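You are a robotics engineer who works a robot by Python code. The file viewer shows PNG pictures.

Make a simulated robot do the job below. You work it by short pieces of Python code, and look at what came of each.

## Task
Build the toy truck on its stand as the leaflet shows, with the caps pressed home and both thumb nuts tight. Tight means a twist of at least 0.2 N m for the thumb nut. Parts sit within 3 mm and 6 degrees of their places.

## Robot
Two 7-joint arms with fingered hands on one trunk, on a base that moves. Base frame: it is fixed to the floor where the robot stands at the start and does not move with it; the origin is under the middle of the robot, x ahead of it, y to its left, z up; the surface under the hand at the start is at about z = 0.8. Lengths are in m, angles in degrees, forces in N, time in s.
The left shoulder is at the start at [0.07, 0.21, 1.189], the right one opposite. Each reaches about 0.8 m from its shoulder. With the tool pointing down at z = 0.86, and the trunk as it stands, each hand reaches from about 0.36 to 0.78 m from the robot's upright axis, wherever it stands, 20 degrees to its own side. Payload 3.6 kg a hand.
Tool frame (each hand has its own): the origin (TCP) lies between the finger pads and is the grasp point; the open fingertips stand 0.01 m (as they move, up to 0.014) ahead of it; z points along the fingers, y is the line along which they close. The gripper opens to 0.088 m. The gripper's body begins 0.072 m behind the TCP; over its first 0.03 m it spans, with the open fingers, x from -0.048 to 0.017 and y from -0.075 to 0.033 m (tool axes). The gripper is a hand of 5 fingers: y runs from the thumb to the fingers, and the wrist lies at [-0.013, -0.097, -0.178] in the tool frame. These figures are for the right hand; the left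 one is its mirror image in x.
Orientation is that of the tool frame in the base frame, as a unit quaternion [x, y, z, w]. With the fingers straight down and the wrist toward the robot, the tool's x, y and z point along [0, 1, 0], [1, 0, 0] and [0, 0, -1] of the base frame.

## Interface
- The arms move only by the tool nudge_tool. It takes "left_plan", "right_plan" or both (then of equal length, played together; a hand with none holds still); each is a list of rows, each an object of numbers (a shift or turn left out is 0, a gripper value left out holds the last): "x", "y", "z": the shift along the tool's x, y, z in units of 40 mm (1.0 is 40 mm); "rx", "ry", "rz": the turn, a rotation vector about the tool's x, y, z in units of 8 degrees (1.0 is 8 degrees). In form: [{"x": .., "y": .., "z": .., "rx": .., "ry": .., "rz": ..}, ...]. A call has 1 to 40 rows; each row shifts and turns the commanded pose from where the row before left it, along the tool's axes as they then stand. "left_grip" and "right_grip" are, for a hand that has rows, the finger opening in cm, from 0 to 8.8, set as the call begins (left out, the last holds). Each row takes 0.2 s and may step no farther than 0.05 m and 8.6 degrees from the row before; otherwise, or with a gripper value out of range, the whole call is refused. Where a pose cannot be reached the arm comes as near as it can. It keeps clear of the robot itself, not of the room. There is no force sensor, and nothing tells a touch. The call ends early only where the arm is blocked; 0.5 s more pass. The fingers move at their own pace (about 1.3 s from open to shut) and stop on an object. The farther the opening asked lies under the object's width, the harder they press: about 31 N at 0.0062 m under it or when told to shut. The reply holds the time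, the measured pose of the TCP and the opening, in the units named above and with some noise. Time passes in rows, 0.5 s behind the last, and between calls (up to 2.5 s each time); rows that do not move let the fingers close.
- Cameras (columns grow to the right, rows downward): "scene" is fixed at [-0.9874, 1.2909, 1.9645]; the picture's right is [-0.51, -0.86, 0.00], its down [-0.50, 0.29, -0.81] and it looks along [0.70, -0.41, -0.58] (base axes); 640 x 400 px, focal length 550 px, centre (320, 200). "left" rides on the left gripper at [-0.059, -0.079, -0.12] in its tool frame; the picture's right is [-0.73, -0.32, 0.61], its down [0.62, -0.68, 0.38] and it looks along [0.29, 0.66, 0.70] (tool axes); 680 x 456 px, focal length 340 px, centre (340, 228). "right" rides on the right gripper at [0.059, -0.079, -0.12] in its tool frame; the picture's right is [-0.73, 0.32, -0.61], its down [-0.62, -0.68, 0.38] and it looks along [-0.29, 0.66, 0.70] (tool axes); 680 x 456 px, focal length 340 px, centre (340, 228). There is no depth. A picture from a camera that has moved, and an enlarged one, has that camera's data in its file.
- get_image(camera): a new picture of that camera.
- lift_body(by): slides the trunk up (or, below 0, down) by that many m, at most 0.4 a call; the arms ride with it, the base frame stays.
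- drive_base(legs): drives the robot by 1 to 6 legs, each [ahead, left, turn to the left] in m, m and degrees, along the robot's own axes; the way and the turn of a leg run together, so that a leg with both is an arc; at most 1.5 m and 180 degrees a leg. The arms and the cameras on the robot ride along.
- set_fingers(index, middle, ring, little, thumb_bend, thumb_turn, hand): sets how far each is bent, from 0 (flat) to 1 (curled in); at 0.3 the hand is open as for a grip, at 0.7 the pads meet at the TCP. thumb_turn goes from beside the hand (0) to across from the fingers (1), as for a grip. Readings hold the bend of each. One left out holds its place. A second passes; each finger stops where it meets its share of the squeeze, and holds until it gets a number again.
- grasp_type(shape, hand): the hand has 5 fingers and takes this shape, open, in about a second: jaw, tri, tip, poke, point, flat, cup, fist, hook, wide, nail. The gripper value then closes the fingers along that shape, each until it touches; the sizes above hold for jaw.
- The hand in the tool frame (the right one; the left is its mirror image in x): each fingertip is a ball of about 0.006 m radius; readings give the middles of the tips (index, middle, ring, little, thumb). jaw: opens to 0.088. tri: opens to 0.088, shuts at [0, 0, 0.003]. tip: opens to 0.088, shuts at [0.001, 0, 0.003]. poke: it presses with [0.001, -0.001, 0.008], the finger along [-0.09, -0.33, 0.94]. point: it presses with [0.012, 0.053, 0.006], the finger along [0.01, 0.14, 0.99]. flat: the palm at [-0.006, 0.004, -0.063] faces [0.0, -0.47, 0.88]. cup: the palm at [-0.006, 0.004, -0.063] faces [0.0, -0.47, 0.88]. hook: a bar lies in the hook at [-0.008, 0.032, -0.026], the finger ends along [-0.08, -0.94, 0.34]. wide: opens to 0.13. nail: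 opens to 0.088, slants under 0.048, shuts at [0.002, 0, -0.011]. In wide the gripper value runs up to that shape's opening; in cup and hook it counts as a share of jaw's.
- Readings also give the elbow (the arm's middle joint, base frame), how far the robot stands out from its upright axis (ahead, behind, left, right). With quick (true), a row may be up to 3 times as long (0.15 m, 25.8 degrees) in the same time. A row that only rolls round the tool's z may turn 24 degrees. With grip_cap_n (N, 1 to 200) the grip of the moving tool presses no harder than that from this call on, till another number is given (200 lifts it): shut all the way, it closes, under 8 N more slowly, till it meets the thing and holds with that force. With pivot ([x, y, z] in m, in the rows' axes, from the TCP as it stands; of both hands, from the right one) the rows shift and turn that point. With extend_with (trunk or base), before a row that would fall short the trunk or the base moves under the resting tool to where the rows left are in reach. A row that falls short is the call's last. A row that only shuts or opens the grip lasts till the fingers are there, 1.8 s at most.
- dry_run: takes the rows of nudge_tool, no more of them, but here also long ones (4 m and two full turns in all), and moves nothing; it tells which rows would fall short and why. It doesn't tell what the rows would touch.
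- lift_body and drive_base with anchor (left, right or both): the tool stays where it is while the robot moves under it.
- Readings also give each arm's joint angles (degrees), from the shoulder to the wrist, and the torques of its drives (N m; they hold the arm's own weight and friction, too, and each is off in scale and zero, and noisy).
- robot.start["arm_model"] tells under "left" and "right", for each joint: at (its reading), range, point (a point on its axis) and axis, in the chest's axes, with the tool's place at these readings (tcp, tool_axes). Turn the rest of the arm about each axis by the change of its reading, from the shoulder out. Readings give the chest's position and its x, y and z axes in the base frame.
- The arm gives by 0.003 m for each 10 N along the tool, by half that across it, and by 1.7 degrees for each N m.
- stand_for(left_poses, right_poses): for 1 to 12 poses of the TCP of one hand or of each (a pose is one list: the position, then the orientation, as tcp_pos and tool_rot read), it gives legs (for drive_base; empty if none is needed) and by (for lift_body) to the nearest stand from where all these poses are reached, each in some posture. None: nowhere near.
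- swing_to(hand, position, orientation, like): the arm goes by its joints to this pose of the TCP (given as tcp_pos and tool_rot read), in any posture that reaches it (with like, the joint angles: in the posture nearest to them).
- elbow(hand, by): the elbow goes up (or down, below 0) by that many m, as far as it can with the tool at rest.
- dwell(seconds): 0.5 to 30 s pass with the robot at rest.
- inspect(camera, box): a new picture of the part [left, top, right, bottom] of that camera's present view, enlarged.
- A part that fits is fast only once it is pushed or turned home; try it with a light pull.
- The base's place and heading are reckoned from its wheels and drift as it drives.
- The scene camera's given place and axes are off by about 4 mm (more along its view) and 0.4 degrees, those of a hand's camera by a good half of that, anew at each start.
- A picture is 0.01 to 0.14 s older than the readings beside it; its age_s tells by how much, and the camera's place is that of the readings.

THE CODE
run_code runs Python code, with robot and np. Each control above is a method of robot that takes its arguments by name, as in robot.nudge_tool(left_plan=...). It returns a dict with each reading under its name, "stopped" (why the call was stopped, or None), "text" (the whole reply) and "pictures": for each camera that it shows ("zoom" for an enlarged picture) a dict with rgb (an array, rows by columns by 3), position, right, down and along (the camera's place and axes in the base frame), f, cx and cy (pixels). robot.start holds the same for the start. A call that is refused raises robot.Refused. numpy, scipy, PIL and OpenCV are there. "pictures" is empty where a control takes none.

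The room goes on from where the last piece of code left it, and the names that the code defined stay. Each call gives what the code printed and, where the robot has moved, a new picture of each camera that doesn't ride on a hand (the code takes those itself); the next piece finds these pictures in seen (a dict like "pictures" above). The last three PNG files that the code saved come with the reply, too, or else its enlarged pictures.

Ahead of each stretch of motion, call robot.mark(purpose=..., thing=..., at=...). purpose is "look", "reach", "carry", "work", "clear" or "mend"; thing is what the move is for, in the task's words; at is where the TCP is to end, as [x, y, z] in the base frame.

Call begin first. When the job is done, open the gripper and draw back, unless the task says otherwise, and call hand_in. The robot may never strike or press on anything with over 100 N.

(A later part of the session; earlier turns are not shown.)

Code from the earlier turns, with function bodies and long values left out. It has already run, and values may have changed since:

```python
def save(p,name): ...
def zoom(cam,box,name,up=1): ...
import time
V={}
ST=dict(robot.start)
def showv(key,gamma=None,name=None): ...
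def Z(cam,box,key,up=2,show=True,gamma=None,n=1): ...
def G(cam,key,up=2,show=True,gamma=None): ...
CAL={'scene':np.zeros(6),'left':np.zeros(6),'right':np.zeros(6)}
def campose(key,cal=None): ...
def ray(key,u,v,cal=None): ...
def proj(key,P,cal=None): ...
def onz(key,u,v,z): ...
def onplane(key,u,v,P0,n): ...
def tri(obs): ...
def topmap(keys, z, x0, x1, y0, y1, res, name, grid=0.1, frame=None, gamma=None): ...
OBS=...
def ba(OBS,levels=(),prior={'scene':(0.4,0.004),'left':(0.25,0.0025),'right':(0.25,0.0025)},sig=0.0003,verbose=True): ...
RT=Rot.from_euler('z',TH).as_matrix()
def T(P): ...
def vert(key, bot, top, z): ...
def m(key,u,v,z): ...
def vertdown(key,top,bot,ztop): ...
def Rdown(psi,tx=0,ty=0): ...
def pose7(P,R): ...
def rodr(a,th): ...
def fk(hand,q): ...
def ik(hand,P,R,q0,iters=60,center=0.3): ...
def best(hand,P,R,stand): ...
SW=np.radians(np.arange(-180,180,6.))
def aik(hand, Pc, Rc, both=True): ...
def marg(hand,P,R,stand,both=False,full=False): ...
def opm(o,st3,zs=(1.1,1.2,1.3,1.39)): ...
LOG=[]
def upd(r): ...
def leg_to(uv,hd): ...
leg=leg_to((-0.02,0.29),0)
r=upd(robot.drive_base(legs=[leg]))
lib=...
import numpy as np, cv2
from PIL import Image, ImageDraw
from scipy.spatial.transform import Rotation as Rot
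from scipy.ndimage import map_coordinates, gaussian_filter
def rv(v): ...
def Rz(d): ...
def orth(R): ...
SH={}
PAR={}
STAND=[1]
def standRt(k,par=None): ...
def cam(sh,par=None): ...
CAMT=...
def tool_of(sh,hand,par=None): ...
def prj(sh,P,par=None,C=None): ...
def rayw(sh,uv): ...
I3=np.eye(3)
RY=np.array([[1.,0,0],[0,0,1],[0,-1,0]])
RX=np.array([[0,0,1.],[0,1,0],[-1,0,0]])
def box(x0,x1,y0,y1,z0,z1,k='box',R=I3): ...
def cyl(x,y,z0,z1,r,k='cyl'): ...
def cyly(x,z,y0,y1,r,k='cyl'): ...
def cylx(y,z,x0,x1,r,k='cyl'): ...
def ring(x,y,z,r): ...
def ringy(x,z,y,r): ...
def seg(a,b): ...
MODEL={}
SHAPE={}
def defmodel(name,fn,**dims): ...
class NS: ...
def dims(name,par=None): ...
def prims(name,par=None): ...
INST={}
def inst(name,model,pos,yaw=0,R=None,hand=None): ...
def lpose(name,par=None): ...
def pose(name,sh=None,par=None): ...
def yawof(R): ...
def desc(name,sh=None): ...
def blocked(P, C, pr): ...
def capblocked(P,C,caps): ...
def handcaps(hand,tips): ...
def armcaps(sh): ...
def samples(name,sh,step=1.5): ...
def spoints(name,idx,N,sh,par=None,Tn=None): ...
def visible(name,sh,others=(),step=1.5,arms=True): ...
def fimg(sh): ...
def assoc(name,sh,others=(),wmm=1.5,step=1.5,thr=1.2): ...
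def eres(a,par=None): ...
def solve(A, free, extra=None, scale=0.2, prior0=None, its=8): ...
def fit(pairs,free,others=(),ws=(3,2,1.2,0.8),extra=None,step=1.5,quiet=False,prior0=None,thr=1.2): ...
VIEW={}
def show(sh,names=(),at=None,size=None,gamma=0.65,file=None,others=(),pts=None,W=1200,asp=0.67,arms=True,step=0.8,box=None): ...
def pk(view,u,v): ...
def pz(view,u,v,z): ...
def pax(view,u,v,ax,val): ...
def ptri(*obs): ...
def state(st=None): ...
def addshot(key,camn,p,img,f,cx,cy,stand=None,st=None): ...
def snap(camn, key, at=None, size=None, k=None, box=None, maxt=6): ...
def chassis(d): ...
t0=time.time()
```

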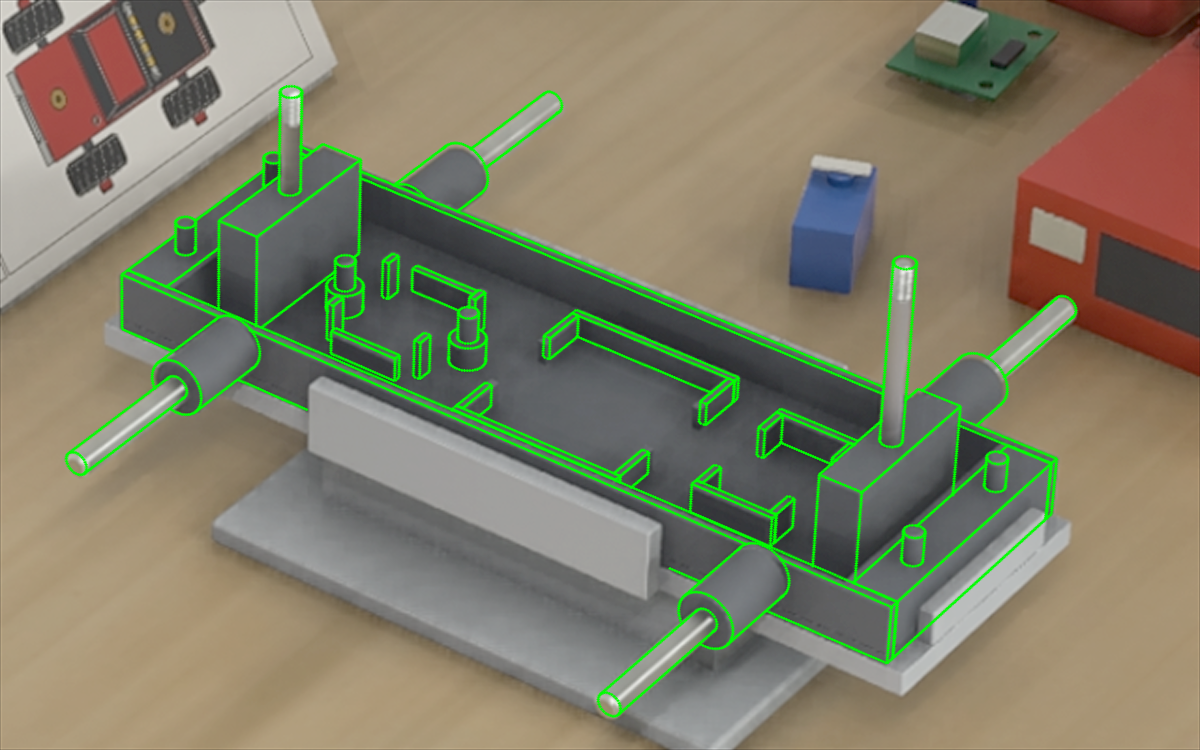

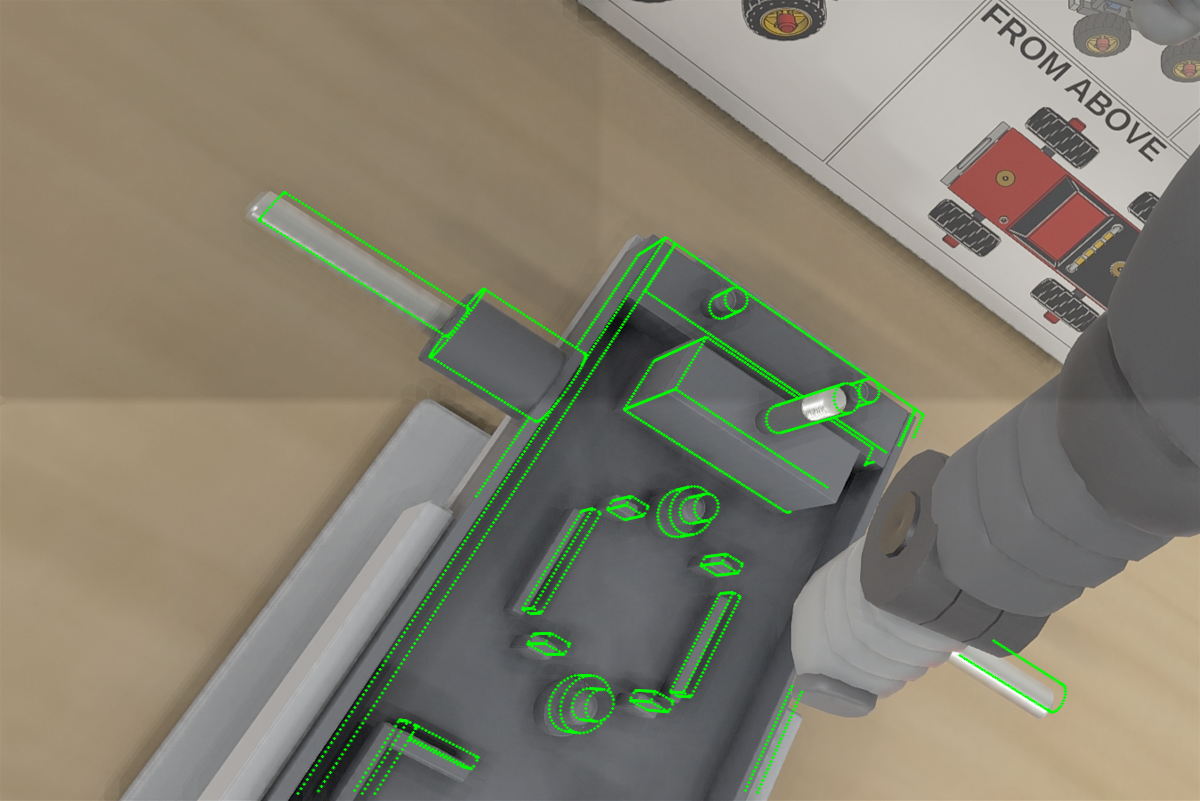

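```python
import inspect as _insp
def snap(camn,key,at=None,size=None,k=None,box=None,maxt=6):
    p=robot.get_image(camera=camn)['pictures'][camn]; H,W=p['rgb'].shape[:2]; base=np.asarray(p['rgb']).astype(np.float32)
    addshot(key,camn,p,np.asarray(p['rgb']).astype(np.uint8),p['f'],p['cx'],p['cy'])
    SH[key+'_']=dict(SH[key]); 
    if camn!='scene': PAR['shot_'+key+'_']=PAR['shot_'+key]
    if box is None:
        if at is None: box=[0,0,W,H]
        else:
            at=np.array(at,float).reshape(-1,3); d=np.vstack([np.eye(3),-np.eye(3)])*size/2
            uv=prj(key,(at[:,None]+d[None]).reshape(-1,3)); box=[*uv.min(0),*uv.max(0)]
    x0,y0,x1,y1=int(max(0,box[0])),int(max(0,box[1])),int(min(W,box[2]+1)),int(min(H,box[3]+1))
    if x1-x0<8 or y1-y0<8: print(key,'not in view'); return
    for kk in ([k] if k else [6,5,4,3,2.5,2,1.5,1]):
        tw,th=int(W/kk),int(H/kk); nx,ny=int(np.ceil((x1-x0-3)/(tw-3))),int(np.ceil((y1-y0-3)/(th-3)))
        if nx*ny<=maxt: break
    cw,chh=min(W,nx*(tw-3)+3),min(H,ny*(th-3)+3); x0=int(np.clip((x0+x1-cw)//2,0,W-cw)); y0=int(np.clip((y0+y1-chh)//2,0,H-chh))
    f=p['f']*kk; cx=(p['cx']-x0)*kk; cy=(p['cy']-y0)*kk; Wm,Hm=int(cw*kk),int(chh*kk); acc=np.zeros((Hm,Wm,3),np.float32); wt=np.zeros((Hm,Wm),np.float32); gs=[]
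    for i in range(nx):
        for j in range(ny):
            a=min(x0+i*(tw-3),W-tw); b=min(y0+j*(th-3),H-th)
            z=robot.inspect(camera=camn,box=[a,b,a+tw,b+th])['pictures']['zoom']; s=f/z['f']
            M=np.array([[s,0,cx+(0.5-z['cx'])*s-0.5],[0,s,cy+(0.5-z['cy'])*s-0.5]]); im=np.asarray(z['rgb']).astype(np.float32)
            g=base[b:b+th,a:a+tw].mean((0,1))/im.mean((0,1)); im=im*g; gs.append(g.mean())
            yy,xx=np.mgrid[:im.shape[0],:im.shape[1]]; w=np.clip(np.minimum(np.minimum(xx,im.shape[1]-1-xx),np.minimum(yy,im.shape[0]-1-yy))/(3.*kk),1e-3,1).astype(np.float32)
            w=cv2.warpAffine(w,M,(Wm,Hm),flags=cv2.INTER_LINEAR); acc+=cv2.warpAffine(im,M,(Wm,Hm),flags=cv2.INTER_CUBIC,borderMode=cv2.BORDER_REPLICATE)*w[...,None]; wt+=w
    SH[key].update(img=(acc/np.maximum(wt,1e-6)[...,None]/min(1,np.median(gs))).clip(0,255).round().astype(np.uint8),f=f,cx=cx,cy=cy)
snap('right','R1',box=[70,270,350,456]); snap('left','L1',box=[420,260,680,420]); snap('left','L1b',box=[360,100,600,310]); snap('right','R1b',box=[0,0,130,110],maxt=2); snap('right','R1c',box=[410,330,540,456],maxt=2)
def bump(d):
    return [box(-d.tx,d.tx,-d.ty,d.ty,0,d.tz),box(d.tx,d.b0,-d.ny,d.ny,0,d.nz),box(d.b0,d.b1,-d.by,d.by,0,d.bz),ring(0,d.hy,d.tz,d.hr),ring(0,-d.hy,d.tz,d.hr)]
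bd=dict(tx=7.2,ty=28.5,tz=7.4,ny=15.5,nz=7.2,b0=26,b1=38,by=59,bz=16.3,hy=22,hr=3.5)
defmodel('rb',lambda d:bump(d)+[box(d.b1,d.h1,-d.hw,d.hw,0,d.hz),cyl(d.px,0,d.hz,d.pz,d.pr,'side')],**bd,h1=51,hw=5,hz=6,px=46,pz=18,pr=3.6)
defmodel('fb',lambda d:bump(d)+[cyl((d.b0+d.b1)/2,s*d.uy,d.bz,d.uz-6,d.ur,'side') for s in(-1,1)]+[cyly((d.b0+d.b1)/2,d.uz,-d.uy+6,d.uy-6,d.ur,'side')],**bd,uy=28.3,uz=43,ur=3.3)
defmodel('bat',lambda d:[box(-d.x,d.x,-d.y,d.y,0,d.z)],x=24,y=27,z=14.5)
defmodel('mot',lambda d:[cyly(0,d.r,-d.l,d.l,d.r),cyly(0,d.r,-d.l-d.p1,-d.l-d.p0,d.pr,'side')],r=13,l=18,p0=5,p1=12,pr=4)
defmodel('servo',lambda d:[box(-d.x,d.x,-d.y,d.y,0,d.z),box(-d.hx,d.hx,d.hy-d.hw,d.hy+d.hw,d.h0,d.h1)],x=9.7,y=18.5,z=22.5,hx=9,hy=-10,hw=2.3,h0=26,h1=28.5)
defmodel('clamp',lambda d:[box(-d.x,d.x,-d.y,d.y,d.z0,d.z1)]+[cyl(s*d.cx,0,0,d.z0,d.r) for s in(-1,1)],x=27.7,y=6.5,z0=18,z1=21,cx=22.4,r=5.5)
defmodel('deck',lambda d:[box(-d.x,d.x,-d.y,d.y,0,d.z)]+[p for s in(-1,1) for p in (ring(s*d.hx,0,d.z,d.hr),cyl(d.px,s*d.py,d.z,d.z1,d.r1),cyl(d.px,s*d.py,d.z1,d.z2,d.r2))],x=115.7,y=28.5,z=2,hx=105.2,hr=3.8,px=-12.7,py=18.2,z1=4.5,r1=4,z2=13,r2=2.2)
defmodel('mat',lambda d:[box(-d.x,d.x,-d.y,d.y,-d.z,0)],x=220,y=150,z=3)
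defmodel('cap',lambda d:[cyl(0,0,0,d.z0,d.r),ring(0,0,d.z1,d.r1)],r=10.8,z0=14,z1=17,r1=8)
defmodel('nut',lambda d:[cyl(0,0,0,d.z,d.r),ring(0,0,d.z,d.hr)],r=12,z=10,hr=3.3)
inst('rb','rb',[322,622,805.5],181.4); inst('fb','fb',[374.5,751.3,805.5],105.8)
inst('bat','bat',[328,476.5,802.5],56); inst('mot','mot',[414.8,492,802.5],70); inst('servo','servo',[443,78.5,801],24)
inst('clamp','clamp',[740,-60.3,802.5],55.4); inst('deck','deck',[624,-141.3,812.4],90)
inst('capA','cap',[383.7,616.4,805.5]); inst('nut1','nut',[768.8,17.6,804])
fr={'pose_ch':[5,5,5,0,0,1],'shape_chassis':1.0,'cal_scene':[.4,.4,.4,4,4,4],'cal_left':[.25,.25,.25,2.5,2.5,2.5],'cal_right':[.25,.25,.25,2.5,2.5,2.5],'stand0':[3,3,.3]}
A,sd=fit([('ch',s) for s in ['S0a','L0a','L0b','R1']],{'pose_ch':[5,5,5,0,0,1],'stand0':[3,3,.3],'cal_scene':[.1,.1,0,0,0,0]},ws=(4,3,2))
print(desc('ch'),PAR['stand0'])
show('L1',['rb','fb','capA'],gamma=0.7); show('S0g',['bat','mot'],gamma=0.7); show('S0h',['servo'],gamma=0.7)
```

```text
ch/S0a n=3129/3249 med=0.37 in0.3=42%
  ch/L0a n=1580/1839 med=0.42 in0.3=35%
  ch/L0b n=1093/1382 med=0.38 in0.3=38%
  ch/R1 n=1343/1431 med=0.61 in0.3=23%
ch: [417.16 259.54 855.53]  rx 0.00 ry 0.00 yaw 0.12 [-0.7885  1.4286 -0.1681]
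at 3 s; pictures: L1.png, S0g.png, S0h.png
```

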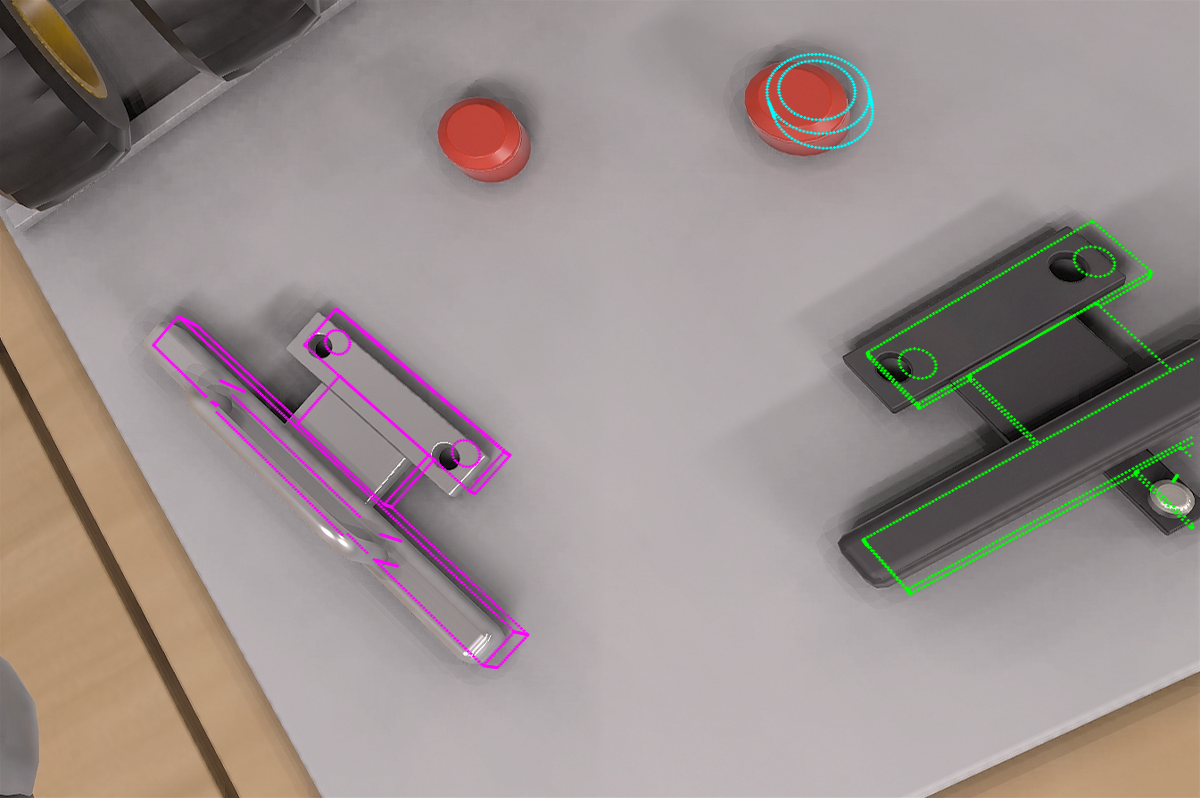

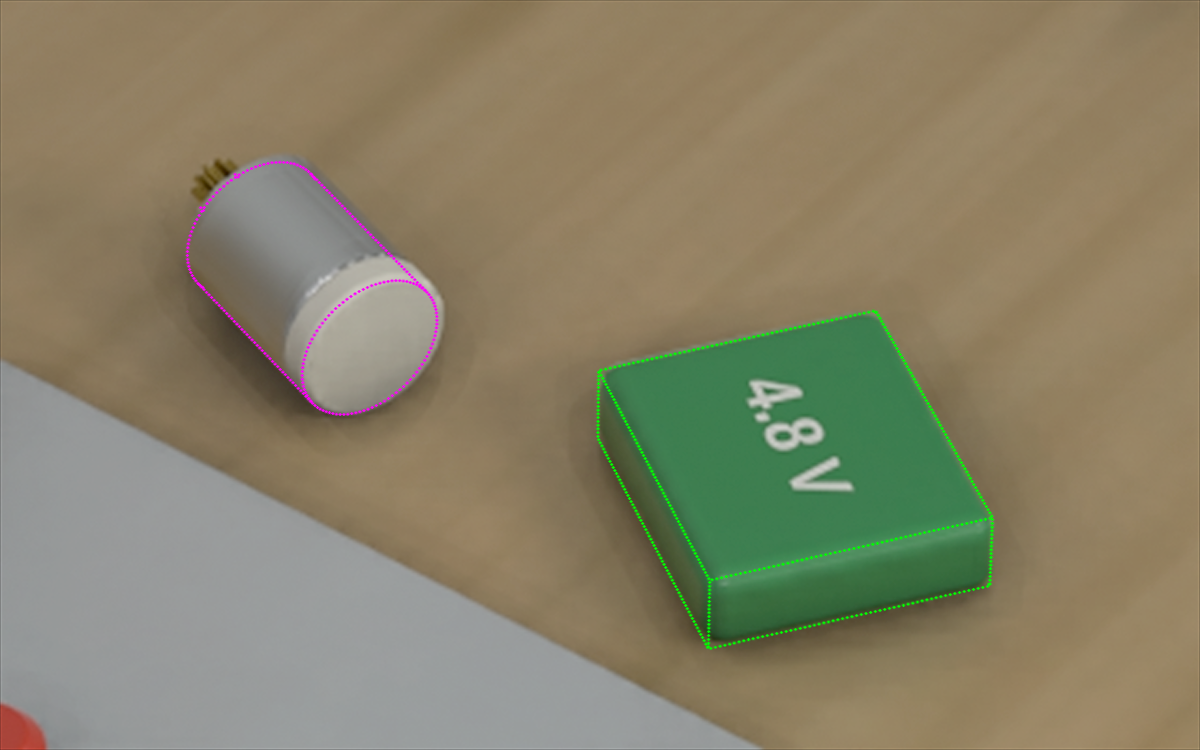

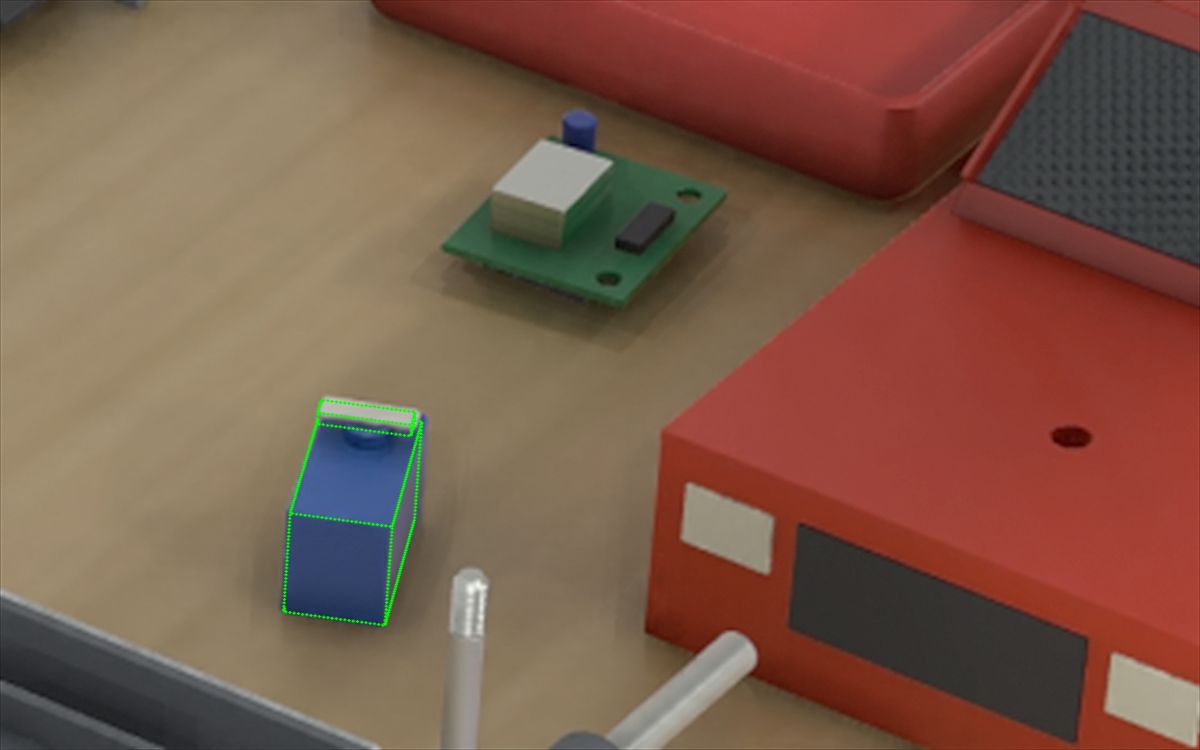

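```python
PTS={}
for n,obs in OBS.items(): PTS[n]=[(k,np.array([u/2,v/2])) for k,u,v in obs]
show('R1',[],file=False); VIEW['R1']=VIEW[False] if False in VIEW else VIEW['R1']
def addp(n,*obs):
    PTS.setdefault(n,[])
    for o in obs: PTS[n].append(pk(*o) if o[0] in VIEW and not o[0].startswith('S0') else (o[0],np.array([o[1]/2,o[2]/2])))
addp('rbh1',('L1',894,367),('S0e',352,463)); addp('rbh2',('L1',1068,267),('S0e',528,299)); addp('fbh',('L1',446,457),('S0f',852,375)); addp('capA',('L1',797,93),('S0e',149,146))
addp('rpost',('R1',830,400)); addp('rpegL',('R1',726,299)); addp('axRL',('R1',256,203)); addp('mpeg1',('R1',696,513)); addp('mpeg2',('R1',586,708))
def ptres(par,names=None,sig=0.4,P=None):
    r=[]; C={}
    for n in (names or PTS):
        rs=[]
        for sh,uv in PTS[n]:
            if sh not in C: C[sh]=cam(sh,par)
            s=SH[sh]; R,t=C[sh]; d=R@np.array([(uv[0]-s['cx'])/s['f'],(uv[1]-s['cy'])/s['f'],1.]); rs.append((t,d/np.linalg.norm(d)))
        A=sum(np.eye(3)-np.outer(d,d) for t,d in rs); b=sum((np.eye(3)-np.outer(d,d))@t for t,d in rs); X=np.linalg.solve(A,b)
        if P is not None: P[n]=X
        for t,d in rs: r.extend(np.cross(X-t,d)/sig)
    return np.array(r)
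CALF={'cal_scene':[.4,.4,.4,4,4,4],'cal_left':[.25,.25,.25,2.5,2.5,2.5],'cal_right':[.25,.25,.25,2.5,2.5,2.5],'stand0':[4,4,.5]}
Z0={k:np.zeros(len(v)) for k,v in CALF.items()}
def lev(par):
    P={}; ptres(par,['dh1','dc1','dc2','dc3','axRL','axRR','rpegL','rpegR','rbh1','rbh2','fbh'],P=P)
    return np.array([P['dc1'][2]-P['dc3'][2],P['dc1'][2]-P['dc2'][2],P['axRL'][2]-P['axRR'][2],P['rbh1'][2]-P['fbh'][2]])/0.3
sd=solve([],CALF,[(ptres,set(CALF)),(lev,set(CALF))],prior0=Z0)
P={}; r=ptres(PAR,P=P); print(np.abs(r).max()*0.4)
for k in CALF: print(k,PAR[k],sd[k])
for n in P: print(n,P[n].round(1),end='; ')
```

```text
0.6722608476364087
cal_scene [-0.1362 -0.0738  0.4047 -5.5163 -1.3199 -0.3638] [0.0853 0.1114 0.1349 3.1735 2.8277 3.8027]
cal_left [ 0.2161 -0.0494 -0.4919  1.369   1.2969  0.2856] [0.1471 0.1643 0.134  1.8702 1.8689 1.7342]
cal_right [ 0.1795 -0.2396 -0.1397  0.9711  0.9178 -1.1695] [0.1724 0.2107 0.1467 1.965  1.962  2.0013]
stand0 [ 0.9317  2.3182 -0.3545] [1.3434 1.6803 0.0826]
rpost [521.8 261.1 924. ]; rpegR [544.6 238.8 880.4]; rpegL [544.5 282.6 880.7]; mpeg1 [501.3 260.4 872.7]; mpeg2 [456.9 260.3 872.2]; axRL [508.9 380.2 863.8]; axRR [509.2 140.5 863.6]; cornRL [551.9 304.6 870.7]; batRR [439.8 228.7 863.1]; batFR [382.6 228.8 862.8]; blockRL_in [514.9 286.5 889.6]; nut1 [768.   17.5 813.9]; dh1 [622.7 -36.  814.8]; dc1 [651.4 -25.4 813.8]; dc2 [594.1 -25.3 814.4]; dc3 [ 651.2 -256.8  813.9]; dp1 [ 641.4 -153.5  825.6]; dp2 [ 605.1 -153.7  825.1]; cl1 [759.6 -41.2 824. ]; cl2 [728.1 -86.7 823.8]; sv1 [443.5 102.6 824.8]; rbh1 [320.9 648.2 817.5]; rbh2 [321.7 604.9 818. ]; fbh [352.5 749.3 818.2]; capA [382.9 620.1 826.3];
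at 3 s; pictures: none, as the robot has not moved
```

```python
def recenter(name,sh,anchor_local,P):
    R,t=lpose(name); PAR['pose_'+name][:3]=P-R@np.array(anchor_local,float)
recenter('ch',None,[127.4,22,25],P['rpegL']); recenter('rb',None,[0,-22,7.4],P['rbh1']); recenter('fb',None,[0,22,7.4],P['fbh']); recenter('capA',None,[0,0,17],P['capA'])
recenter('deck',None,[105.2,0,2],P['dh1']); recenter('nut1',None,[0,0,10],P['nut1'])
PAR['pose_clamp'][:3]+=[-1.3,0,0.3]
PAIRS=[('ch',s) for s in ['S0b','S0c','L0a','L0b','R1']]+[('rb','S0e'),('rb','L1'),('fb','S0f'),('fb','L1'),('capA','S0e'),('capA','L1'),
  ('deck','S0d'),('deck','R0b'),('deck','L0d'),('deck','R1c'),('clamp','S0d'),('clamp','R0a'),('clamp','L0d'),('nut1','R0a'),('nut1','L0d')]
objs=['ch','rb','fb','capA','deck','clamp','nut1']
fr={'pose_'+o:[5,5,5,0,0,2] for o in objs}; fr['pose_capA']=fr['pose_nut1']=[5,5,5,0,0,0]
A,sd=fit(PAIRS,fr,ws=(2.5,1.5),quiet=True)
fr.update(CALF); fr.update({'shape_'+INST[o]['model']:0.7 for o in objs})
S00={k:v.copy() for k,v in PAR.items() if k.startswith('shape')}
t0=time.time()
A,sd=fit(PAIRS,fr,ws=(1.5,1.0,0.7),prior0={**Z0,**S00},extra=[(ptres,set(CALF))]); print(time.time()-t0)
for k in CALF: print(k,PAR[k],sd[k])
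for o in objs: print(desc(o), dict(zip(SHAPE[INST[o]['model']],PAR['shape_'+INST[o]['model']].round(2).tolist())))
show('R1',['ch'],gamma=0.55); show('L1',['rb','fb','capA'],gamma=0.7); show('S0e',['rb','capA'],gamma=0.55)
```

```text
ch/S0b n=1707/1823 med=0.09 in0.3=85%
  ch/S0c n=2099/2214 med=0.09 in0.3=85%
  ch/L0a n=1558/1849 med=0.11 in0.3=78%
  ch/L0b n=1066/1380 med=0.08 in0.3=85%
  ch/R1 n=1349/1475 med=0.09 in0.3=89%
  rb/S0e n=522/546 med=0.16 in0.3=72%
  rb/L1 n=378/469 med=0.08 in0.3=82%
  fb/S0f n=427/535 med=0.21 in0.3=58%
  fb/L1 n=498/606 med=0.11 in0.3=77%
  capA/S0e n=118/120 med=0.24 in0.3=62%
  capA/L1 n=114/119 med=0.09 in0.3=99%
  deck/S0d n=595/618 med=0.13 in0.3=82%
  deck/R0b n=770/773 med=0.08 in0.3=90%
  deck/L0d n=268/268 med=0.07 in0.3=98%
  deck/R1c n=56/56 med=0.04 in0.3=75%
  clamp/S0d n=205/220 med=0.33 in0.3=46%
  clamp/R0a n=174/206 med=0.25 in0.3=60%
  clamp/L0d n=206/218 med=0.08 in0.3=86%
  nut1/R0a n=105/107 med=0.19 in0.3=68%
  nut1/L0d n=107/107 med=0.14 in0.3=73%
15.067936182022095
cal_scene [-0.1614 -0.0416  0.2391 -6.3389 -1.337  -4.2471] [0.0173 0.0827 0.0628 2.6133 1.3359 2.3119]
cal_left [-0.0766 -0.0852 -0.4755  2.0595 -1.6336 -0.9748] [0.07   0.0741 0.0779 1.3321 1.3009 1.271 ]
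cal_right [ 0.0062  0.0682 -0.2107 -0.9836 -0.1358 -2.219 ] [0.0705 0.0534 0.0747 1.2529 1.2696 1.243 ]
stand0 [ 1.1812  3.2715 -0.3832] [0.9189 0.8077 0.0223]
ch: [416.89 260.52 854.6 ]  rx 0.00 ry 0.00 yaw 0.05 {'L': 134.57, 'W': 44.91, 'zt': 15.64, 'wt': 2.8, 'zb': -3.89, 'ed': 119.3, 'b0': 97.94, 'b1': 111.8, 'bw': 25.94, 'bz': 33.64, 'px': 105.07, 'pzr': 68.36, 'pzf': 94.09, 'pr': 2.98, 'gx': 127.43, 'gy': 22.03, 'gz': 24.95, 'gr': 2.89, 'ax': 91.93, 'az': 7.74, 'by': 71.91, 'br': 8.83, 'ay': 119.87, 'ar': 4.03, 'mx': 61.81, 'mp0': 14.85, 'mq0': 11.03, 'mq1': 17.01, 'mpz': 13.67, 'bx': -6.17, 'bl': 25.75, 'nt': 2.92, 'bg': 15.43, 'bh': 29.8, 'bnz': 7.61, 'sx': -68.12, 'sl': 10.72, 'sg': 12.18, 'sh': 20.78, 'snz': 9.74, 'cx': 22.5, 'cz0': 7.72, 'cr0': 5.46, 'cz1': 17.09, 'cr1': 2.95, 'mw': 11.82, 'me': 19.86, 'mez': 7.71}
rb: [321.46 624.77 806.86]  rx 0.00 ry 0.00 yaw -178.65 {'tx': 7.26, 'ty': 28.83, 'tz': 7.35, 'ny': 14.98, 'nz': 7.21, 'b0': 25.46, 'b1': 37.44, 'by': 58.77, 'bz': 16.7, 'hy': 21.99, 'hr': 3.49, 'h1': 51.7, 'hw': 4.97, 'hz': 5.89, 'px': 46.41, 'pz': 18.0, 'pr': 3.13}
fb: [373.65 754.53 808.17]  rx 0.00 ry 0.00 yaw 105.88 {'tx': 7.3, 'ty': 28.61, 'tz': 6.68, 'ny': 15.28, 'nz': 7.16, 'b0': 26.11, 'b1': 38.15, 'by': 59.23, 'bz': 16.39, 'hy': 21.94, 'hr': 3.56, 'uy': 27.98, 'uz': 43.85, 'ur': 2.89}
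capA: [382.63 620.03 807.62]  rx 0.00 ry 0.00 yaw 0.00 {'r': 10.85, 'z0': 14.45, 'z1': 17.32, 'r1': 7.85}
deck: [ 622.15 -140.54  814.56]  rx 0.00 ry 0.00 yaw 89.89 {'x': 115.89, 'y': 28.94, 'z': 0.08, 'hx': 105.09, 'hr': 3.71, 'px': -11.85, 'py': 17.97, 'z1': 3.64, 'r1': 3.7, 'z2': 12.02, 'r2': 1.77}
clamp: [737.22 -58.89 803.24]  rx 0.00 ry 0.00 yaw 55.64 {'x': 27.88, 'y': 8.05, 'z0': 18.98, 'z1': 20.31, 'cx': 22.57, 'r': 5.94}
nut1: [768.4   17.73 802.51]  rx 0.00 ry 0.00 yaw 0.00 {'r': 12.18, 'z': 9.96, 'hr': 3.26}
at 3 s; pictures: R1.png, L1.png, S0e.png
```

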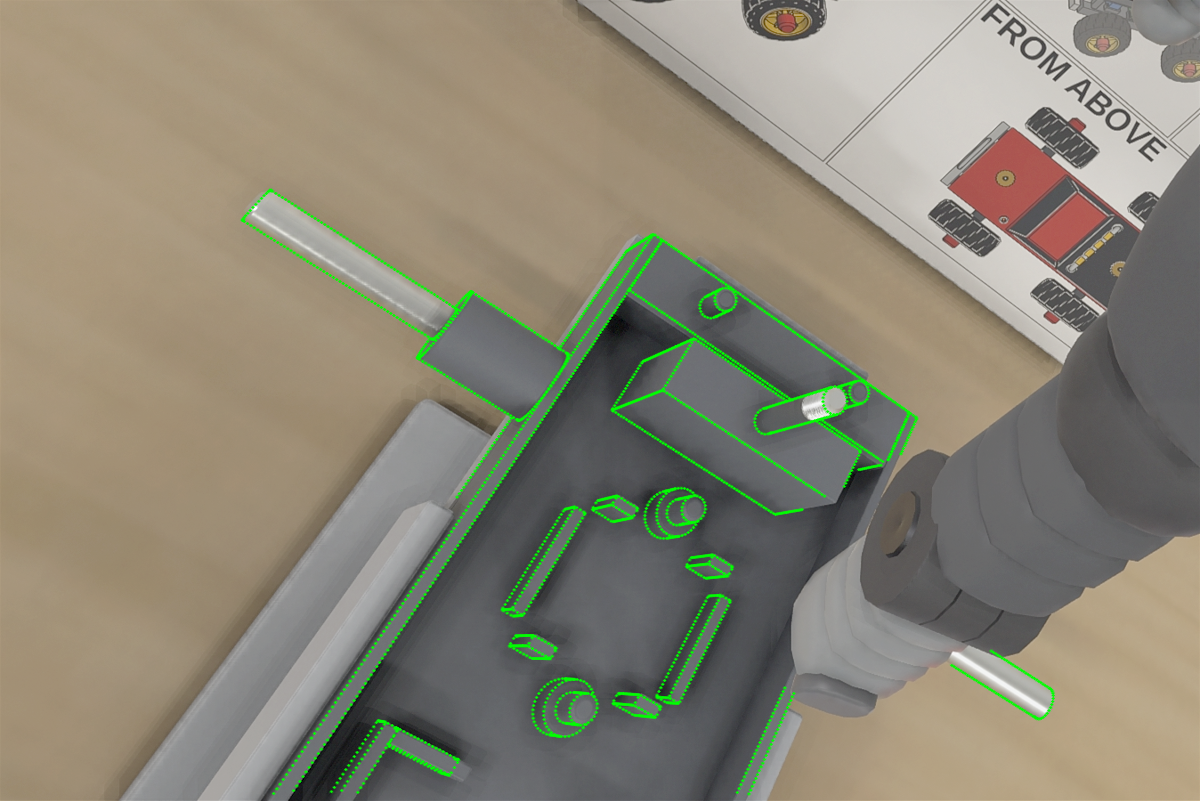

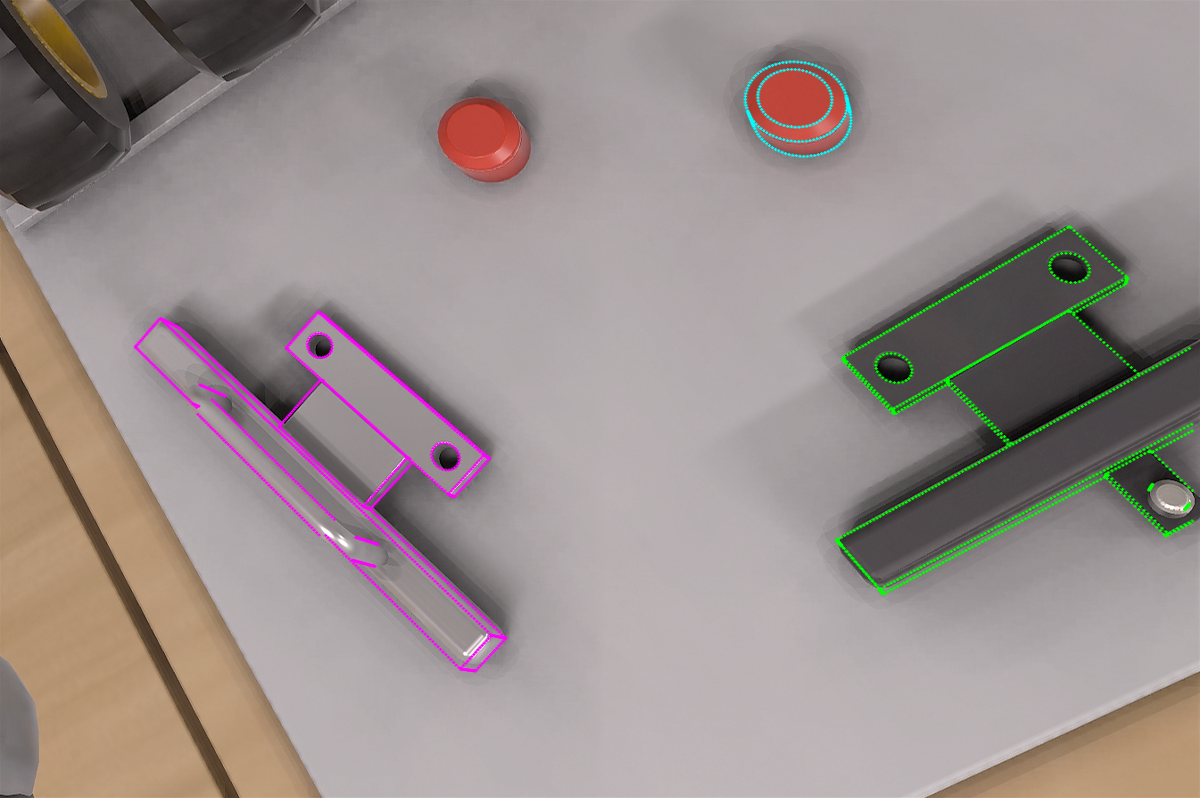

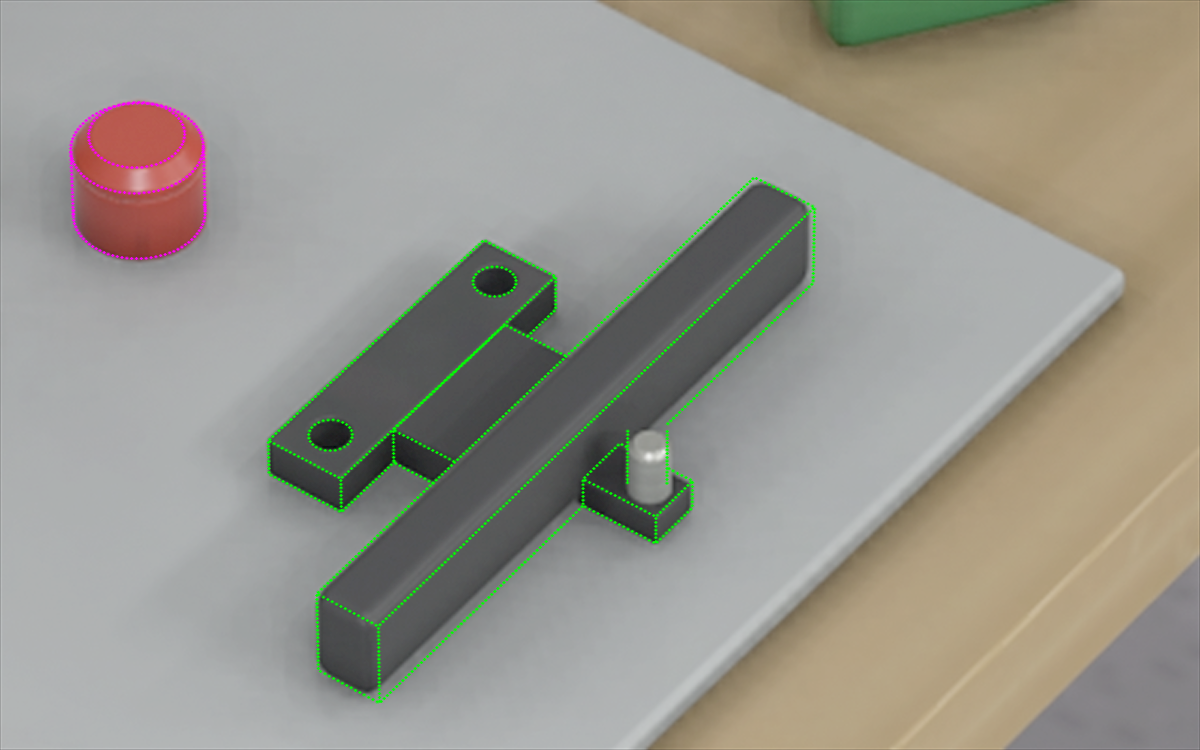

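```python
PAR['shape_deck'][2]=2.0; PAR['pose_deck'][2]-=1.92; PAR['shape_deck'][7]+=1.92; PAR['shape_deck'][9]+=1.92
from scipy.interpolate import PchipInterpolator, CubicSpline
from scipy.spatial.transform import Slerp
def cur(hand):
    Rs,ts=standRt(STAND[0]); return Rs@RT.T@Rot.from_quat(ST[hand+'_tool_rot']).as_matrix(), Rs@(T(ST[hand+'_tcp_pos'])*1000)+ts
def tobase(P):
    Rs,ts=standRt(STAND[0]); return [float(x) for x in RT@(Rs.T@(np.array(P,float)-ts))/1000]
def psi_of(R): return np.degrees(np.arctan2(R[1,1],R[0,1]))
def path(start,wps,vmax=36,wmax=7.5,n=None,smooth=0.35,ease=True):
    # start=(R,t); wps list of (P,R); rounded polyline, eased; returns poses
    Ps=[np.array(start[1],float)]+[np.array(w[0],float) for w in wps]; Rs=[start[0]]+[w[1] for w in wps]
    dp=[np.linalg.norm(Ps[i+1]-Ps[i]) for i in range(len(wps))]; dr=[np.degrees(Rot.from_matrix(Rs[i].T@Rs[i+1]).magnitude()) for i in range(len(wps))]
    vm=[w[2] if len(w)>2 else vmax for w in wps]
    dur=np.array([max(a/v,b/wmax,1e-3) for a,b,v in zip(dp,dr,vm)]); tt=np.concatenate([[0],np.cumsum(dur)])
    sl=Slerp(tt,Rot.from_matrix(np.array(Rs))); Ps=np.array(Ps)
    def pos(t):
        p=np.array([np.interp(t,tt,Ps[:,k]) for k in range(3)])
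        for i in range(1,len(Ps)-1):
            b=smooth*min(dur[i-1],dur[i])
            if abs(t-tt[i])<b:
                v0=(Ps[i]-Ps[i-1])/dur[i-1]; v1=(Ps[i+1]-Ps[i])/dur[i]; p=p+(v1-v0)*(b-abs(t-tt[i]))**2/(4*b)
        return p
    Tt=tt[-1]; N=n or max(1,int(np.ceil(Tt+(1.5 if (ease and Tt>2) else 0)-1e-6)))
    w=np.ones(N)
    if ease and N>=4: w[0]=w[-1]=0.45; w[1]=w[-2]=0.8
    ts=np.cumsum(w)/w.sum()*Tt; ts[-1]=Tt
    return [(sl(min(t,Tt)).as_matrix(),pos(t)) for t in ts]
def rows(start,poses):
    R,t=start; out=[]
    for Rn,tn in poses:
        d=R.T@(tn-t)/40; w=np.degrees(Rot.from_matrix(R.T@Rn).as_rotvec())/8
        out.append(dict(zip(['x','y','z','rx','ry','rz'],[round(float(v),5) for v in [*d,*w]]))); R,t=Rn,tn
    return out
def dry(hand,wps,start=None,**kw):
    s=start or cur(hand); r=robot.dry_run(**{hand+'_plan':rows(s,path(s,wps,n=min(40,len(path(s,wps,**kw))),**kw))}); print(r['text'].split('\n'+hand+' fingertips')[0]); return r
def rep(hands=('left','right')):
    for h in hands:
        R,t=cur(h); print(h,t.round(1),'psi %.1f'%psi_of(R),'z',R[:,2].round(4),'w %.1f'%(ST[h+'_grip_width']*1000),'q',ST[h+'_joint angles'])
    print('t',ST['t'],'chest z',ST['chest position'][2])
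rep()
dry('left',[([321.5,625,880],Rdown(91.35)),([321.5,625,816],Rdown(91.35))])
dry('right',[([430,60,980],Rdown(45))])
```

```text
left [ 328.1  746.4 1178.5] psi 0.3 z [-0.0017 -0.0011 -1.    ] w 88.0 q [54.2, 121.9, -35.5, 119.7, 111.4, -63.2, 9.9]
right [ 505.6  301.1 1052.7] psi 0.3 z [-0.0005 -0.0028 -1.    ] w 87.7 q [104.1, 21.3, -97.9, 105.6, 64.8, -80.9, 87.9]
t 2.9 chest z 1.1894
left hand would fall short: row 7, 8, 9, 10, 11, 12, 13, 14 (row 7: joint 4 at its end (1 is at the shoulder); short by 0.026 m and 7.0 degrees; the last pose is in reach with the trunk moved by -0.05 m; with extend_with the robot looks for a place from which the rows are in reach)
every row is in reach
at 3 s; pictures: scene
```

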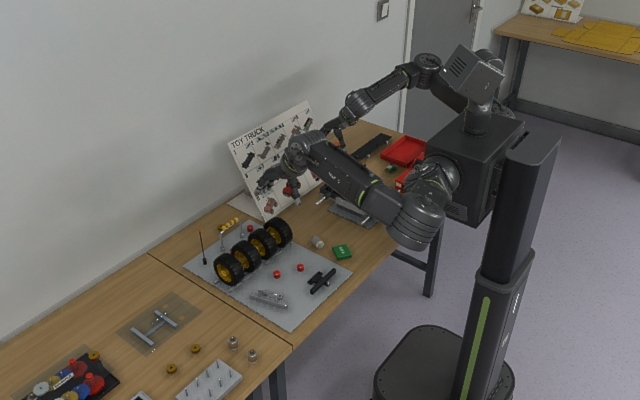

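```python
def mystand(z=None):
    x,y,h=ST['robot x, y, heading']; c=T(ST['chest position']); return (c[0],c[1],z or c[2],h-21.7)
def postures(hand,P,R,z=None,stand=None):
    ub,vb,zc,hd=stand or mystand(z); Rb=Rz(hd)
    s,e=aik(hand,Rb.T@(np.array(P)/1000-np.array([ub,vb,zc])),Rb.T@R,True)
    if s is None: return 'out by %.0f'%(-e*1000)
    Q,mg,el=s; n=len(SW); out=[]
    for b in range(4):
        m=mg[b*n:(b+1)*n]
        for i in range(n):
            if m[i]>0 and m[i]>=m[i-1] and m[i]>m[(i+1)%n]: out.append('m%d q%s el%s'%(m[i],Q[b*n+i].round().astype(int).tolist(),((el[b*n+i]+[ub,vb,zc])*1000).round().astype(int).tolist()))
    return '\n      '.join(out) or 'none (%.0f)'%mg.max()
print(mystand())
for z in (1.19,1.27,1.34,1.39):
    print('trunk',z)
    for nm,P,a,ty in [('pick',[321.5,625,814],91,0),('pick tilt',[321.5,625,814],91,-15),('pick tilt+',[321.5,625,814],91,15),('place',[544,260,880],-90,0)]:
        print('  ',nm,postures('left',P,Rdown(a,0,ty),z))
```

```text
(np.float64(-0.0145246780505399), np.float64(0.29562030330734757), np.float64(1.1894), 0.10000000000000142)
trunk 1.19
   pick none (-2)
   pick tilt none (-2)
   pick tilt+ none (-2)
   place m34 q[84, 13, -107, 62, 126, -46, -58] el[356, 548, 1151]
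      m34 q[84, 13, -107, 62, -54, 46, 122] el[356, 548, 1151]
trunk 1.27
   pick m0 q[-6, -22, 22, 113, -51, -81, 64] el[48, 400, 980]
      m0 q[-6, -22, 22, 113, 129, 81, -116] el[48, 400, 980]
      m2 q[84, 44, -144, 113, -127, 78, 0] el[283, 706, 1222]
   pick tilt m7 q[-18, -14, 13, 118, -41, -74, 81] el[-14, 440, 976]
      m7 q[-18, -14, 13, 118, 139, 74, -99] el[-14, 440, 976]
   pick tilt+ m2 q[84, 41, -141, 104, 69, -79, 161] el[293, 693, 1222]
      m2 q[84, 41, -141, 104, -111, 79, -19] el[293, 693, 1222]
   place m31 q[70, 9, -96, 50, 115, -49, -65] el[341, 524, 1160]
      m31 q[70, 9, -96, 50, -65, 49, 115] el[341, 524, 1160]
trunk 1.34
   pick m5 q[-8, -16, 19, 99, -48, -75, 76] el[39, 432, 1041]
      m5 q[-8, -16, 19, 99, 132, 75, -104] el[39, 432, 1041]
      m7 q[70, 39, -139, 99, -131, 74, -1] el[281, 686, 1236]
   pick tilt m14 q[-18, -8, 10, 104, -41, -67, 94] el[-16, 470, 1042]
      m3 q[67, 41, -140, 104, 31, -78, -163] el[269, 693, 1223]
      m14 q[-18, -8, 10, 104, 139, 67, -86] el[-16, 470, 1042]
      m3 q[67, 41, -140, 104, -149, 78, 17] el[269, 693, 1223]
   pick tilt+ m1 q[4, -22, 30, 90, -61, -80, 65] el[99, 405, 1052]
      m6 q[71, 36, -137, 90, 66, -74, 159] el[292, 671, 1236]
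      m1 q[4, -22, 30, 90, 119, 80, -115] el[99, 405, 1052]
      m6 q[71, 36, -137, 90, -114, 74, -21] el[292, 671, 1236]
   place m0 q[71, -22, 142, 25, -96, -56, -111] el[320, 405, 1222]
      m20 q[61, -2, -89, 25, 116, -52, -82] el[320, 464, 1190]
      m0 q[71, -22, 142, 25, 84, 56, 69] el[320, 405, 1222]
      m20 q[61, -2, -89, 25, -64, 52, 98] el[320, 464, 1190]
trunk 1.39
   pick m9 q[-7, -10, 15, 87, -46, -71, 87] el[42, 459, 1085]
      m2 q[49, 42, -114, 87, 37, -78, 168] el[230, 692, 1220]
      m9 q[-7, -10, 15, 87, 134, 71, -93] el[42, 459, 1085]
      m11 q[62, 35, -136, 87, -132, 70, -3] el[274, 666, 1247]
   pick tilt m18 q[-17, -3, 6, 91, -41, -63, 105] el[-6, 495, 1088]
      m7 q[58, 37, -137, 91, 30, -73, -163] el[261, 674, 1235]
      m18 q[-17, -3, 6, 91, 139, 63, -75] el[-6, 495, 1088]
      m7 q[58, 37, -137, 91, -150, 73, 17] el[261, 674, 1235]
   pick tilt+ m4 q[6, -19, 31, 77, -61, -74, 73] el[108, 421, 1099]
      m10 q[62, 32, -134, 77, 65, -70, 156] el[284, 650, 1245]
      m1 q[66, -22, 143, 77, 0, 19, -67] el[311, 408, 1252]
      m4 q[6, -19, 31, 77, 119, 74, -107] el[108, 421, 1099]
      m10 q[62, 32, -134, 77, -115, 70, -24] el[284, 650, 1245]
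   place out by 23
at 3 s; pictures: none, as the robot has not moved
```

```python
robot.mark(purpose='reach',thing='rear bumper',at=tobase([321.5,625,814]))
r=upd(robot.lift_body(by=0.18,anchor='both'))
r=upd(robot.grasp_type(shape='tip',hand='left')); print(r['text'])
rep()
def camtool(h):
    p=robot.get_image(camera=h)['pictures'][h]; R=Rot.from_quat(ST[h+'_tool_rot']).as_matrix()
    Rc=orth(np.array([p['right'],p['down'],p['along']]).T)
    return R.T@(np.array(p['position'])-ST[h+'_tcp_pos'])*1000, np.degrees(Rot.from_matrix(R.T@Rc@orth(CAMT[h][0]).T).as_rotvec())
print(camtool('left'),camtool('right'))
snap('scene','S2',at=cur('left')[1]+[0,0,50],size=180,maxt=1); show('S2',gamma=0.55,W=1000)
snap('left','L2',box=[200,140,480,456],maxt=2); show('L2',gamma=0.6,W=1000)
```

```text
t: 7.0
left_tcp_pos: [0.0291, 0.8141, 1.1778]
left_tool_rot: [0.559, 0.829, -0.001, 0.0]
left_grip_width: 0.0876
left_shape: tip
left_bend: [0.3, 0.92, 0.93, 0.92, 0.3, 0.97]
left_fingertips: [[-0.0008, 0.0491, 0.002], [0.0081, -0.0024, -0.0383], [0.0209, -0.0061, -0.0416], [0.0309, -0.0078, -0.0461], [0.0, -0.0492, 0.0014]]
left_joint angles: [50.0, 120.1, -67.1, 129.5, 83.6, -32.6, 21.0]
left_joint torques: [1.25, 7.65, 6.01, -0.83, -0.18, 0.42, -0.05]
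left_elbow: [-0.3271, 0.7104, 1.4606]
right_tcp_pos: [0.3579, 0.4671, 1.0529]
right_tool_rot: [0.559, 0.829, -0.001, 0.001]
right_grip_width: 0.0876
right_shape: jaw
right_bend: [0.3, 0.3, 0.3, 0.3, 0.3, 0.97]
right_fingertips: [[0.0057, 0.0493, 0.0022], [-0.0095, 0.0507, 0.0029], [-0.0234, 0.0499, -0.0001], [-0.036, 0.0484, -0.0162], [-0.0004, -0.0499, 0.0008]]
right_joint angles: [86.4, 17.7, -110.7, 100.4, 42.8, -70.5, 98.8]
right_joint torques: [13.09, 0.7, 5.93, -1.15, -0.43, 0.06, -0.08]
right_elbow: [0.3227, 0.1466, 1.3407]
trunk travel left (down, up): [-0.905, 0.035]
robot x, y, heading: [-0.1248, 0.2657, 21.8]
stands out: [0.586, 0.267, 0.555, 0.34]
chest position: [-0.1238, 0.271, 1.3692]
chest axes: [[0.9272, 0.3746, -0.0019], [-0.3746, 0.9272, -0.0015], [0.0012, 0.0021, 1.0]]
left [ 328.   745.6 1177.8] psi 0.3 z [-0.0017 -0.0011 -1.    ] w 87.6 q [50.0, 120.1, -67.1, 129.5, 83.6, -32.6, 21.0]
right [ 505.2  301.7 1052.9] psi 0.3 z [-0.0005 -0.0028 -1.    ] w 87.6 q [86.4, 17.7, -110.7, 100.4, 42.8, -70.5, 98.8]
t 7.0 chest z 1.3692
(array([ -58.1717,  -77.8158, -120.6061]), array([-0.0794, -0.1263, -0.0135])) (array([  57.0252,  -79.7748, -121.7157]), array([ 0.0739, -0.0044,  0.0071]))
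at 7 s; pictures: scene, S2.png, L2.png
```

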